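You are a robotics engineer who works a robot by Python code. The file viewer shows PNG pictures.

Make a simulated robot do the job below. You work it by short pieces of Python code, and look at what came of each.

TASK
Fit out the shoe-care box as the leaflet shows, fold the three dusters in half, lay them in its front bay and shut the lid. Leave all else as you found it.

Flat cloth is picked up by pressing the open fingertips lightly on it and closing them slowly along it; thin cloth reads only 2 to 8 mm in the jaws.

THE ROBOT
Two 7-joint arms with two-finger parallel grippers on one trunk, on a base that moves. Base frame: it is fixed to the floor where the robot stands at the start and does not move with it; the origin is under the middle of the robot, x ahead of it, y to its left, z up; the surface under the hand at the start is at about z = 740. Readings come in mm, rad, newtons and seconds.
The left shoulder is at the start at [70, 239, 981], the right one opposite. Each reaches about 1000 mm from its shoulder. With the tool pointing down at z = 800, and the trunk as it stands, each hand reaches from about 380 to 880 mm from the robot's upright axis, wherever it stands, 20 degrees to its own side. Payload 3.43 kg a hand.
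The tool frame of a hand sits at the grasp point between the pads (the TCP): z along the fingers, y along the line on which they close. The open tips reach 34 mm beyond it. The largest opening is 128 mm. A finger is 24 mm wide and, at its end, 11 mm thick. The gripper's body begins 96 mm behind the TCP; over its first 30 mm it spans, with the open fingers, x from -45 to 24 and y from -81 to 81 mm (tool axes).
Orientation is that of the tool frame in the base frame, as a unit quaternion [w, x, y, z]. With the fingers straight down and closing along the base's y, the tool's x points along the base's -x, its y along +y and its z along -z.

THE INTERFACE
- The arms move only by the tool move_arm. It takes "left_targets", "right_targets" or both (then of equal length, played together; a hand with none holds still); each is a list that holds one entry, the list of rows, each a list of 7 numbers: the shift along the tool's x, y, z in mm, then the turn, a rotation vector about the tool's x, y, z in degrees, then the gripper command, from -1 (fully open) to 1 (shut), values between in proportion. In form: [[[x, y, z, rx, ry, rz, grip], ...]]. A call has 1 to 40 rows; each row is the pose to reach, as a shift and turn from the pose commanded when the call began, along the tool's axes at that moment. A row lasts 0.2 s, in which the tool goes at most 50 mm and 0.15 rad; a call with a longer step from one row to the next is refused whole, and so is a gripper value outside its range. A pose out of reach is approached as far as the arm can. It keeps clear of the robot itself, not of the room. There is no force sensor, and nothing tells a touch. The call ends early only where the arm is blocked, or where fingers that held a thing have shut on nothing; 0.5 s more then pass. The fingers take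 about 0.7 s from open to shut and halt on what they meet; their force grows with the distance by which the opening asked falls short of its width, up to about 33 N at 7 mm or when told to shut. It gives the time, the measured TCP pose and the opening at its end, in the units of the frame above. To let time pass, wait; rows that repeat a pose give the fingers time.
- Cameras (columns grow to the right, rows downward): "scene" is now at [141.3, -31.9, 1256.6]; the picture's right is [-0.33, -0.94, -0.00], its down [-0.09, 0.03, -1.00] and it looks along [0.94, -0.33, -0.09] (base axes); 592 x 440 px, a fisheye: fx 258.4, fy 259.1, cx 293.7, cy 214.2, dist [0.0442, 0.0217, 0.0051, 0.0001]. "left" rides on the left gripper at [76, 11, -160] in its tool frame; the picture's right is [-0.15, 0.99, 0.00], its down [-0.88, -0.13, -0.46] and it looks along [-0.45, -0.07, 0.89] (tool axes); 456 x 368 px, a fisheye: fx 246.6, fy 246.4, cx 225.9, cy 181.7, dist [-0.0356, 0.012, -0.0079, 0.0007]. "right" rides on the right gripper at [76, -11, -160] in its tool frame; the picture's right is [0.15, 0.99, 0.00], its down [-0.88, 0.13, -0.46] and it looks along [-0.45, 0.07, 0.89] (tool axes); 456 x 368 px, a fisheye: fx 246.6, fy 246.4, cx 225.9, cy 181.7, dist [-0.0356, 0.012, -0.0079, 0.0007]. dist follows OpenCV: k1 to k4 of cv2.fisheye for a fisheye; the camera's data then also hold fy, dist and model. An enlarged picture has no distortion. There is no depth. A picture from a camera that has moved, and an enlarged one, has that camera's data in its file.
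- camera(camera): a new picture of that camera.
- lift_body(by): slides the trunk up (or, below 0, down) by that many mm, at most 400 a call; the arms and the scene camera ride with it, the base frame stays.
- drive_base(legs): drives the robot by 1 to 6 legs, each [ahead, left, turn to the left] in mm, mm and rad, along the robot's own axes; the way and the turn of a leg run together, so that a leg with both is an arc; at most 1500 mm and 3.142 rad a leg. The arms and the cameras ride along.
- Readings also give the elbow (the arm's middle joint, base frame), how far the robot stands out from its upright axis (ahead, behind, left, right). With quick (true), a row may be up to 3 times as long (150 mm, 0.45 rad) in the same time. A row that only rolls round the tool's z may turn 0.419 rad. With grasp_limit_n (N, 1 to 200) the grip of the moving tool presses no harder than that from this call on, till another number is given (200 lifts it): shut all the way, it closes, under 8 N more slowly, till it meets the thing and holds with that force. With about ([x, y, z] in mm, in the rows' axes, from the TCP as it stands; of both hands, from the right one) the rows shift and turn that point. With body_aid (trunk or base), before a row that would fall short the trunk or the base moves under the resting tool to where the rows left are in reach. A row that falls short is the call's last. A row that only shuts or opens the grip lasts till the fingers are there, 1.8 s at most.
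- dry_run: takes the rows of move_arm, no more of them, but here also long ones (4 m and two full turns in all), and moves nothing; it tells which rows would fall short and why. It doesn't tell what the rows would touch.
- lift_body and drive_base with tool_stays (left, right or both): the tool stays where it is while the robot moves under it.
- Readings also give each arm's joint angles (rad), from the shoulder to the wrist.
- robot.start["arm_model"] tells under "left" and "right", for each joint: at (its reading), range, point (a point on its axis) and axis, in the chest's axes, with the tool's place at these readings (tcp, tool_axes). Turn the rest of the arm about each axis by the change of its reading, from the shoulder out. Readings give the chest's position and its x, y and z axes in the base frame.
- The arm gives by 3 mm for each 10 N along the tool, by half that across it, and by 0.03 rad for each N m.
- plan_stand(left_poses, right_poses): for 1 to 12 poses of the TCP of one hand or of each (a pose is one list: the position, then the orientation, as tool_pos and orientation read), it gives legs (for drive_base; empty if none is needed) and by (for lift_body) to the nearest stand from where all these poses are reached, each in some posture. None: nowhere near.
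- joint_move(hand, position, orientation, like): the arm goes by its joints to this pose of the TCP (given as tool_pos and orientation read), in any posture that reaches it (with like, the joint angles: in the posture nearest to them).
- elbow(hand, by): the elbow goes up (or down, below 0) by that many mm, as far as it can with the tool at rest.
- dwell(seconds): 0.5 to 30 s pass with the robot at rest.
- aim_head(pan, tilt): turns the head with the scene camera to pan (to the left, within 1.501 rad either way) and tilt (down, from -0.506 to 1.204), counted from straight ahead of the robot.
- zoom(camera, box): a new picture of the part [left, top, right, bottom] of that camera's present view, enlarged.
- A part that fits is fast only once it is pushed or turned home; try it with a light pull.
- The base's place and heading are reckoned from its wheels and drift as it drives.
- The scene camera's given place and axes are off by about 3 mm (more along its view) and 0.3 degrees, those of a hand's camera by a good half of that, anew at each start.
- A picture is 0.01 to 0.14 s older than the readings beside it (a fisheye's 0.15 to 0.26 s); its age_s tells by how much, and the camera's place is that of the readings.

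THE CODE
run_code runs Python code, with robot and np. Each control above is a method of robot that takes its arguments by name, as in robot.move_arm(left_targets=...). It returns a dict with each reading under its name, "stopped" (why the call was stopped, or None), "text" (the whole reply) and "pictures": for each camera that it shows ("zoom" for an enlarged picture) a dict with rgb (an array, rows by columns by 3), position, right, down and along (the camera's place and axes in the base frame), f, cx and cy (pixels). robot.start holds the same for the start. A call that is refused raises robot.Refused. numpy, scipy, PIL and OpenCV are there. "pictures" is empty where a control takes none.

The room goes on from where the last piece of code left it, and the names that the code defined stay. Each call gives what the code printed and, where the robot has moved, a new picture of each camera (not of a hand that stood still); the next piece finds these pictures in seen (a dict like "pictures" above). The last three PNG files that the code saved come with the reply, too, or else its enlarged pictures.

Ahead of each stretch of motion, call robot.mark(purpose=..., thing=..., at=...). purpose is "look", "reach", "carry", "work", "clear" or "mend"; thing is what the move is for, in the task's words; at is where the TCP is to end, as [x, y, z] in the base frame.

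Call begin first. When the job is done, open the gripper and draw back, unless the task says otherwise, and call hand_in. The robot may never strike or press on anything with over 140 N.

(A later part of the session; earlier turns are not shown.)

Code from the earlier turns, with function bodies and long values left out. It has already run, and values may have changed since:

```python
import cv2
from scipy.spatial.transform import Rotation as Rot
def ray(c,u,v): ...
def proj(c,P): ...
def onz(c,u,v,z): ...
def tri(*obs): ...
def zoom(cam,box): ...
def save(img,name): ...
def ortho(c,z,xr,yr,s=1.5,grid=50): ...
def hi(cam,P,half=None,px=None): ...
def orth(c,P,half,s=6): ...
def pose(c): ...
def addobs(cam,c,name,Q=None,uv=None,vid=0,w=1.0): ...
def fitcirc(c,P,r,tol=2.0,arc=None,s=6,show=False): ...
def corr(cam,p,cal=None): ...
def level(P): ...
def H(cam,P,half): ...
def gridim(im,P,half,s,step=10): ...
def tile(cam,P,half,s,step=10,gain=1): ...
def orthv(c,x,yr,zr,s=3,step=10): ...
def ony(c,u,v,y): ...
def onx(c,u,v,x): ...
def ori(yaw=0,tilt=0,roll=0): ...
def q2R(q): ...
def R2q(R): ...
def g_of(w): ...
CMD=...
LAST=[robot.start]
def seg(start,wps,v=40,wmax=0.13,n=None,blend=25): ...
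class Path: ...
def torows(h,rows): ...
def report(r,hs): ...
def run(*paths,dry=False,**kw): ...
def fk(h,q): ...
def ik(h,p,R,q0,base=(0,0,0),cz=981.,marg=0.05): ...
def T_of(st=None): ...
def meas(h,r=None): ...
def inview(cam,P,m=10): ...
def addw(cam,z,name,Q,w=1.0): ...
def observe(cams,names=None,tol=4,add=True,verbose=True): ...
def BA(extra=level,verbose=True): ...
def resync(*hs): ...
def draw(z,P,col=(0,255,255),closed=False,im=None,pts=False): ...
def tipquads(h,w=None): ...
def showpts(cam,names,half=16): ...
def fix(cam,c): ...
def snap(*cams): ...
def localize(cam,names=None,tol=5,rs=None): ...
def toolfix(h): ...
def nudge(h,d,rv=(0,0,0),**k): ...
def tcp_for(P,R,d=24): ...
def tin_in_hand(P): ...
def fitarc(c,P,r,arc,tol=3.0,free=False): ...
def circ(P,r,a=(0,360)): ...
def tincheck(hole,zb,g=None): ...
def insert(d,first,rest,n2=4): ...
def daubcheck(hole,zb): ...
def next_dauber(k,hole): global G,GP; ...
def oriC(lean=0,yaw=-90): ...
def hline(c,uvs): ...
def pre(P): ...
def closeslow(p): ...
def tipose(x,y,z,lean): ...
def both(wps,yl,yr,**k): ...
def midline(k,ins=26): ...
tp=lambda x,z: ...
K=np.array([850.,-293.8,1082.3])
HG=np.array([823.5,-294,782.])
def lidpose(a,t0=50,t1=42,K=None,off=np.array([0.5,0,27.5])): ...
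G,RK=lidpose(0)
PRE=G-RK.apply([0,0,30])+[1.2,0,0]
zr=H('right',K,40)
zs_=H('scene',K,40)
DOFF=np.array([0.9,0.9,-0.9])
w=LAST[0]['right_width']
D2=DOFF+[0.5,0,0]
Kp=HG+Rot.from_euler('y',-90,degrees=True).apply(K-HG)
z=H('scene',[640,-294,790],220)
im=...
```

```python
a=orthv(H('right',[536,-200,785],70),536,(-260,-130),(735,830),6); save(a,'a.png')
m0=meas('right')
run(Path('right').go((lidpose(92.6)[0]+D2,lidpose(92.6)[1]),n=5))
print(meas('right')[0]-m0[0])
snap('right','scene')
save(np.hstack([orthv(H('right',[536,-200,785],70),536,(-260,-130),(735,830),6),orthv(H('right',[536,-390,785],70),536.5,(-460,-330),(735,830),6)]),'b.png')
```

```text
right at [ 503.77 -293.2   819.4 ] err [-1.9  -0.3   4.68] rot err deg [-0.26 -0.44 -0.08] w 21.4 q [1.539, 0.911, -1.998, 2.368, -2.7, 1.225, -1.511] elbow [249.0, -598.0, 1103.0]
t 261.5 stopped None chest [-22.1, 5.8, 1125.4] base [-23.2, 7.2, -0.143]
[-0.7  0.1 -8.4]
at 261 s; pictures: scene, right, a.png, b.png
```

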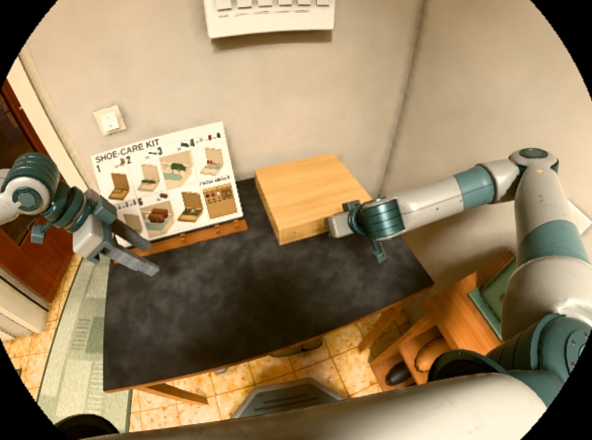

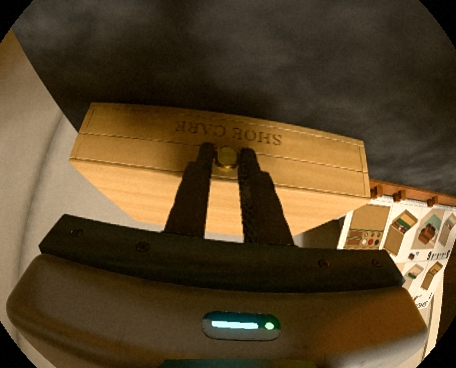

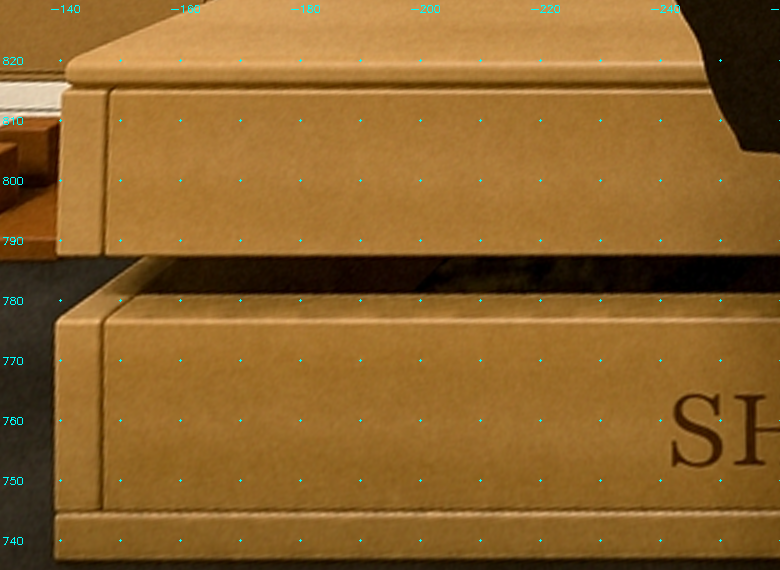

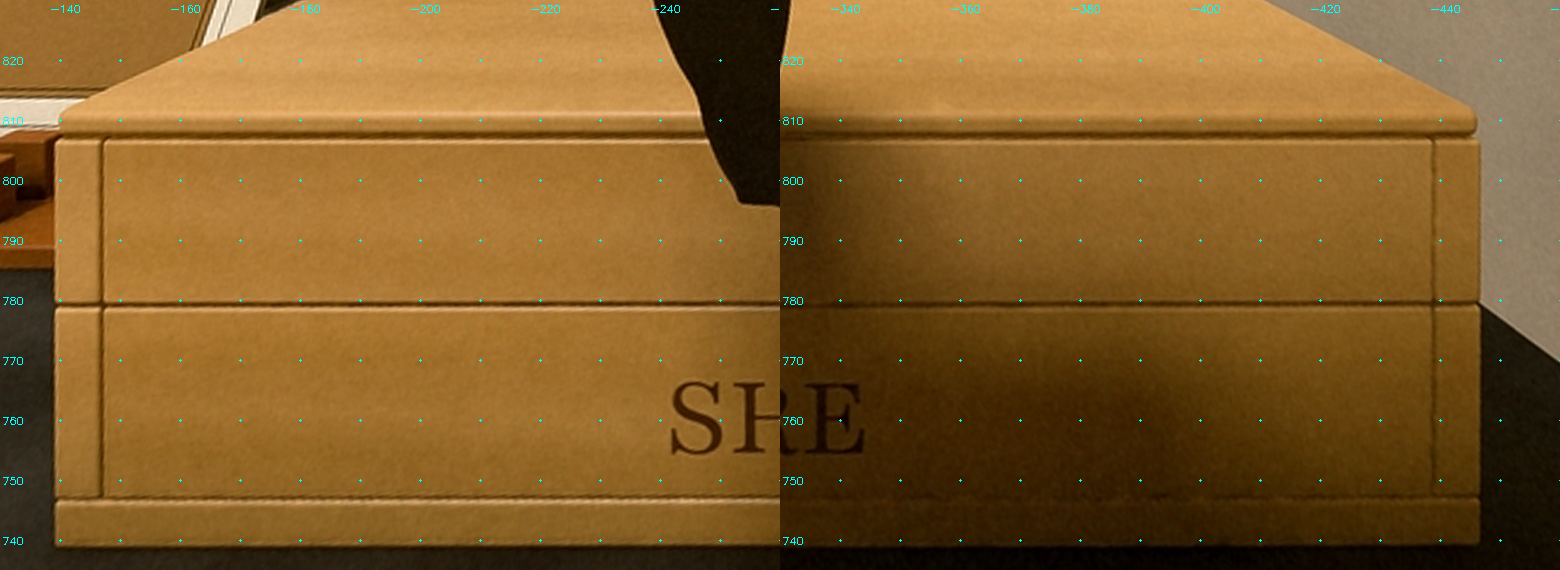

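```python
c=CMD['right']; p0=c['p'].copy()
robot.mark(purpose='clear',thing='lid',at=[460,-310,960])
run(Path('right').go((p0+[0,0,4.3],),n=1).grip(46))
pr=Path('right').go((p0+[-22,0,36],),([460,-310,960],ori(0,20),128),blend=15)
pl=Path('left').grip(128,len(pr.rows))
r=run(pl,pr,dry=True)
if 'every row' in r['text']: run(pl,pr)
robot.dwell(seconds=1.0)
snap()
z=H('scene',[660,-294,780],230); im=None
for a,b_ in (([536.2,-141.3,741],[536.7,-447,741]),([536.2,-141.3,741],[822.4,-140.8,741])): im=draw(z,[a,b_],im=im)
save(im,'a.png')
save(cv2.resize(H('right',[560,-294,780],190)['rgb'],None,fx=1.5,fy=1.5),'b.png')
z=H('scene',[700,150,820],300); im=draw(z,[[685,-64.6,743],[838,-64.6,1006],[838,358,1006],[685,358,743]]); save(im,'c.png')
```

```text
right at [ 504.47 -293.1   819.1 ] err [-1.2  -0.2   0.08] rot err deg [-0.11  0.07 -0.14] w 46.2 q [1.543, 0.911, -1.995, 2.368, -2.686, 1.222, -1.517] elbow [248.0, -599.0, 1104.0]
t 262.4 stopped None chest [-20.7, 5.6, 1125.1] base [-23.1, 7.3, -0.143]
6 rows: every row is in reach
left at [450.1 170.4 959.8] err [ 0.1  0.4 -0.2] rot err deg [-0.22  0.13 -0.2 ] w 127.7 q [1.937, 1.131, -1.813, 2.396, 1.714, -1.168, 0.08] elbow [330.0, 575.0, 1195.0]
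right at [ 458.94 -310.12  959.9 ] err [-1.06 -0.12 -0.1 ] rot err deg [-0.02 -0.04  0.01] w 127.4 q [1.991, 0.953, -1.904, 2.327, -1.723, 1.295, -1.894] elbow [215.0, -605.0, 1228.0]
t 264.1 stopped None chest [-20.7, 5.4, 1125.7] base [-23.2, 7.2, -0.143]
at 265 s; pictures: scene, right, left, a.png, b.png, c.png
```

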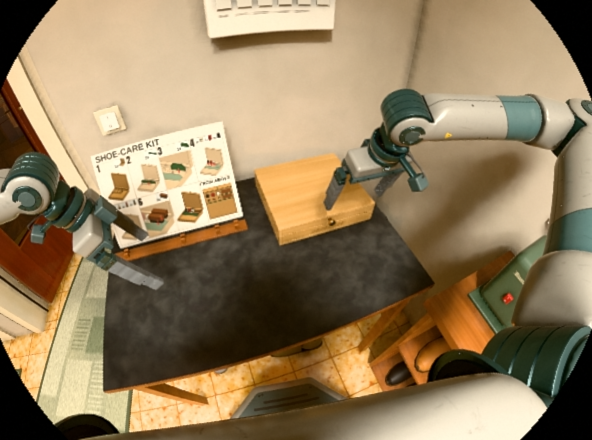

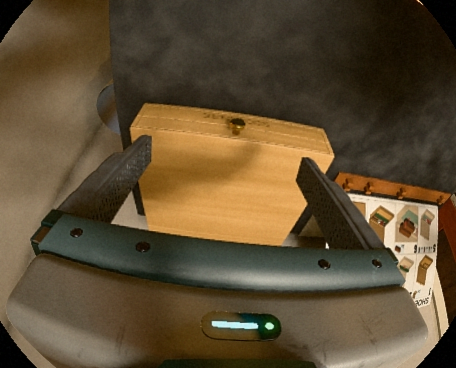

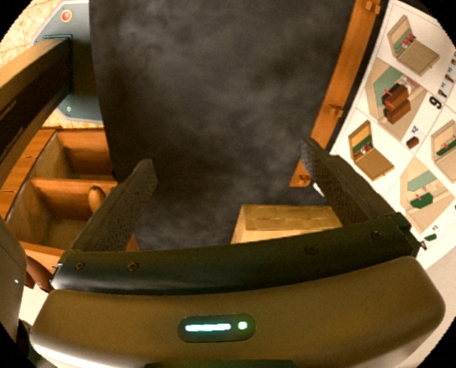

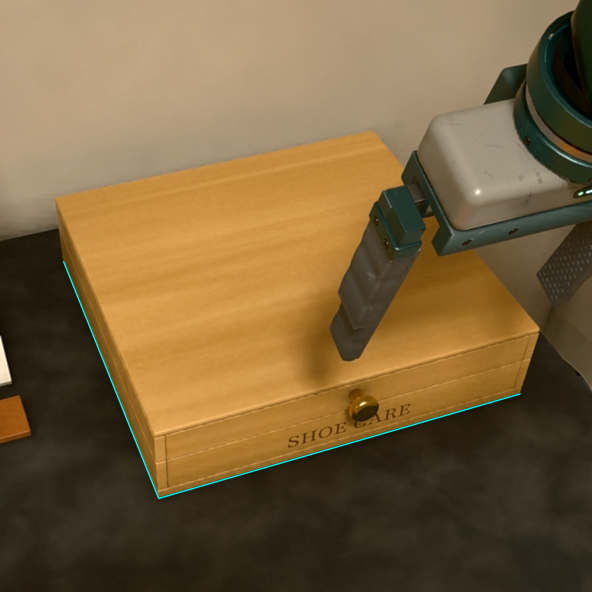

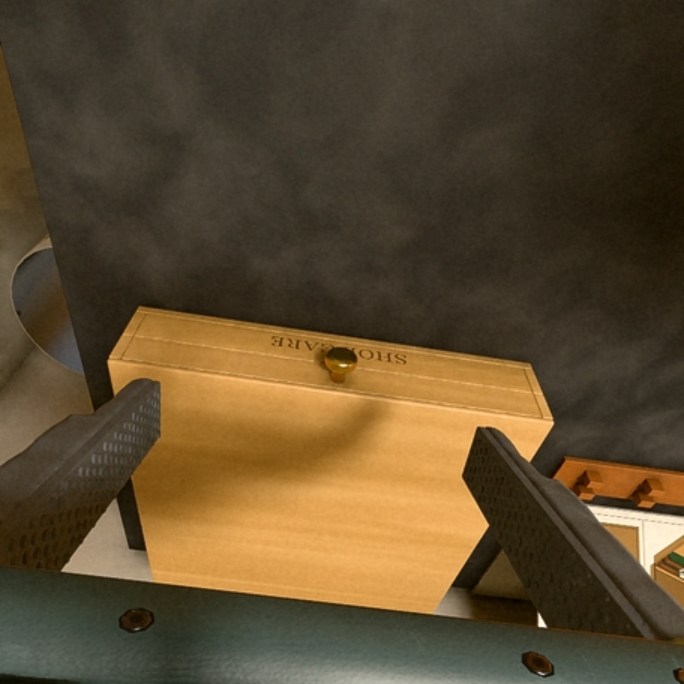

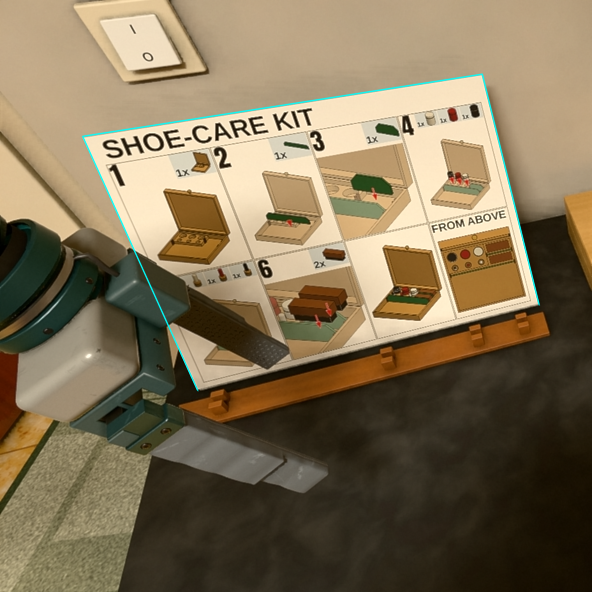

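Request:
hand_in()

```text
Handed in.
```

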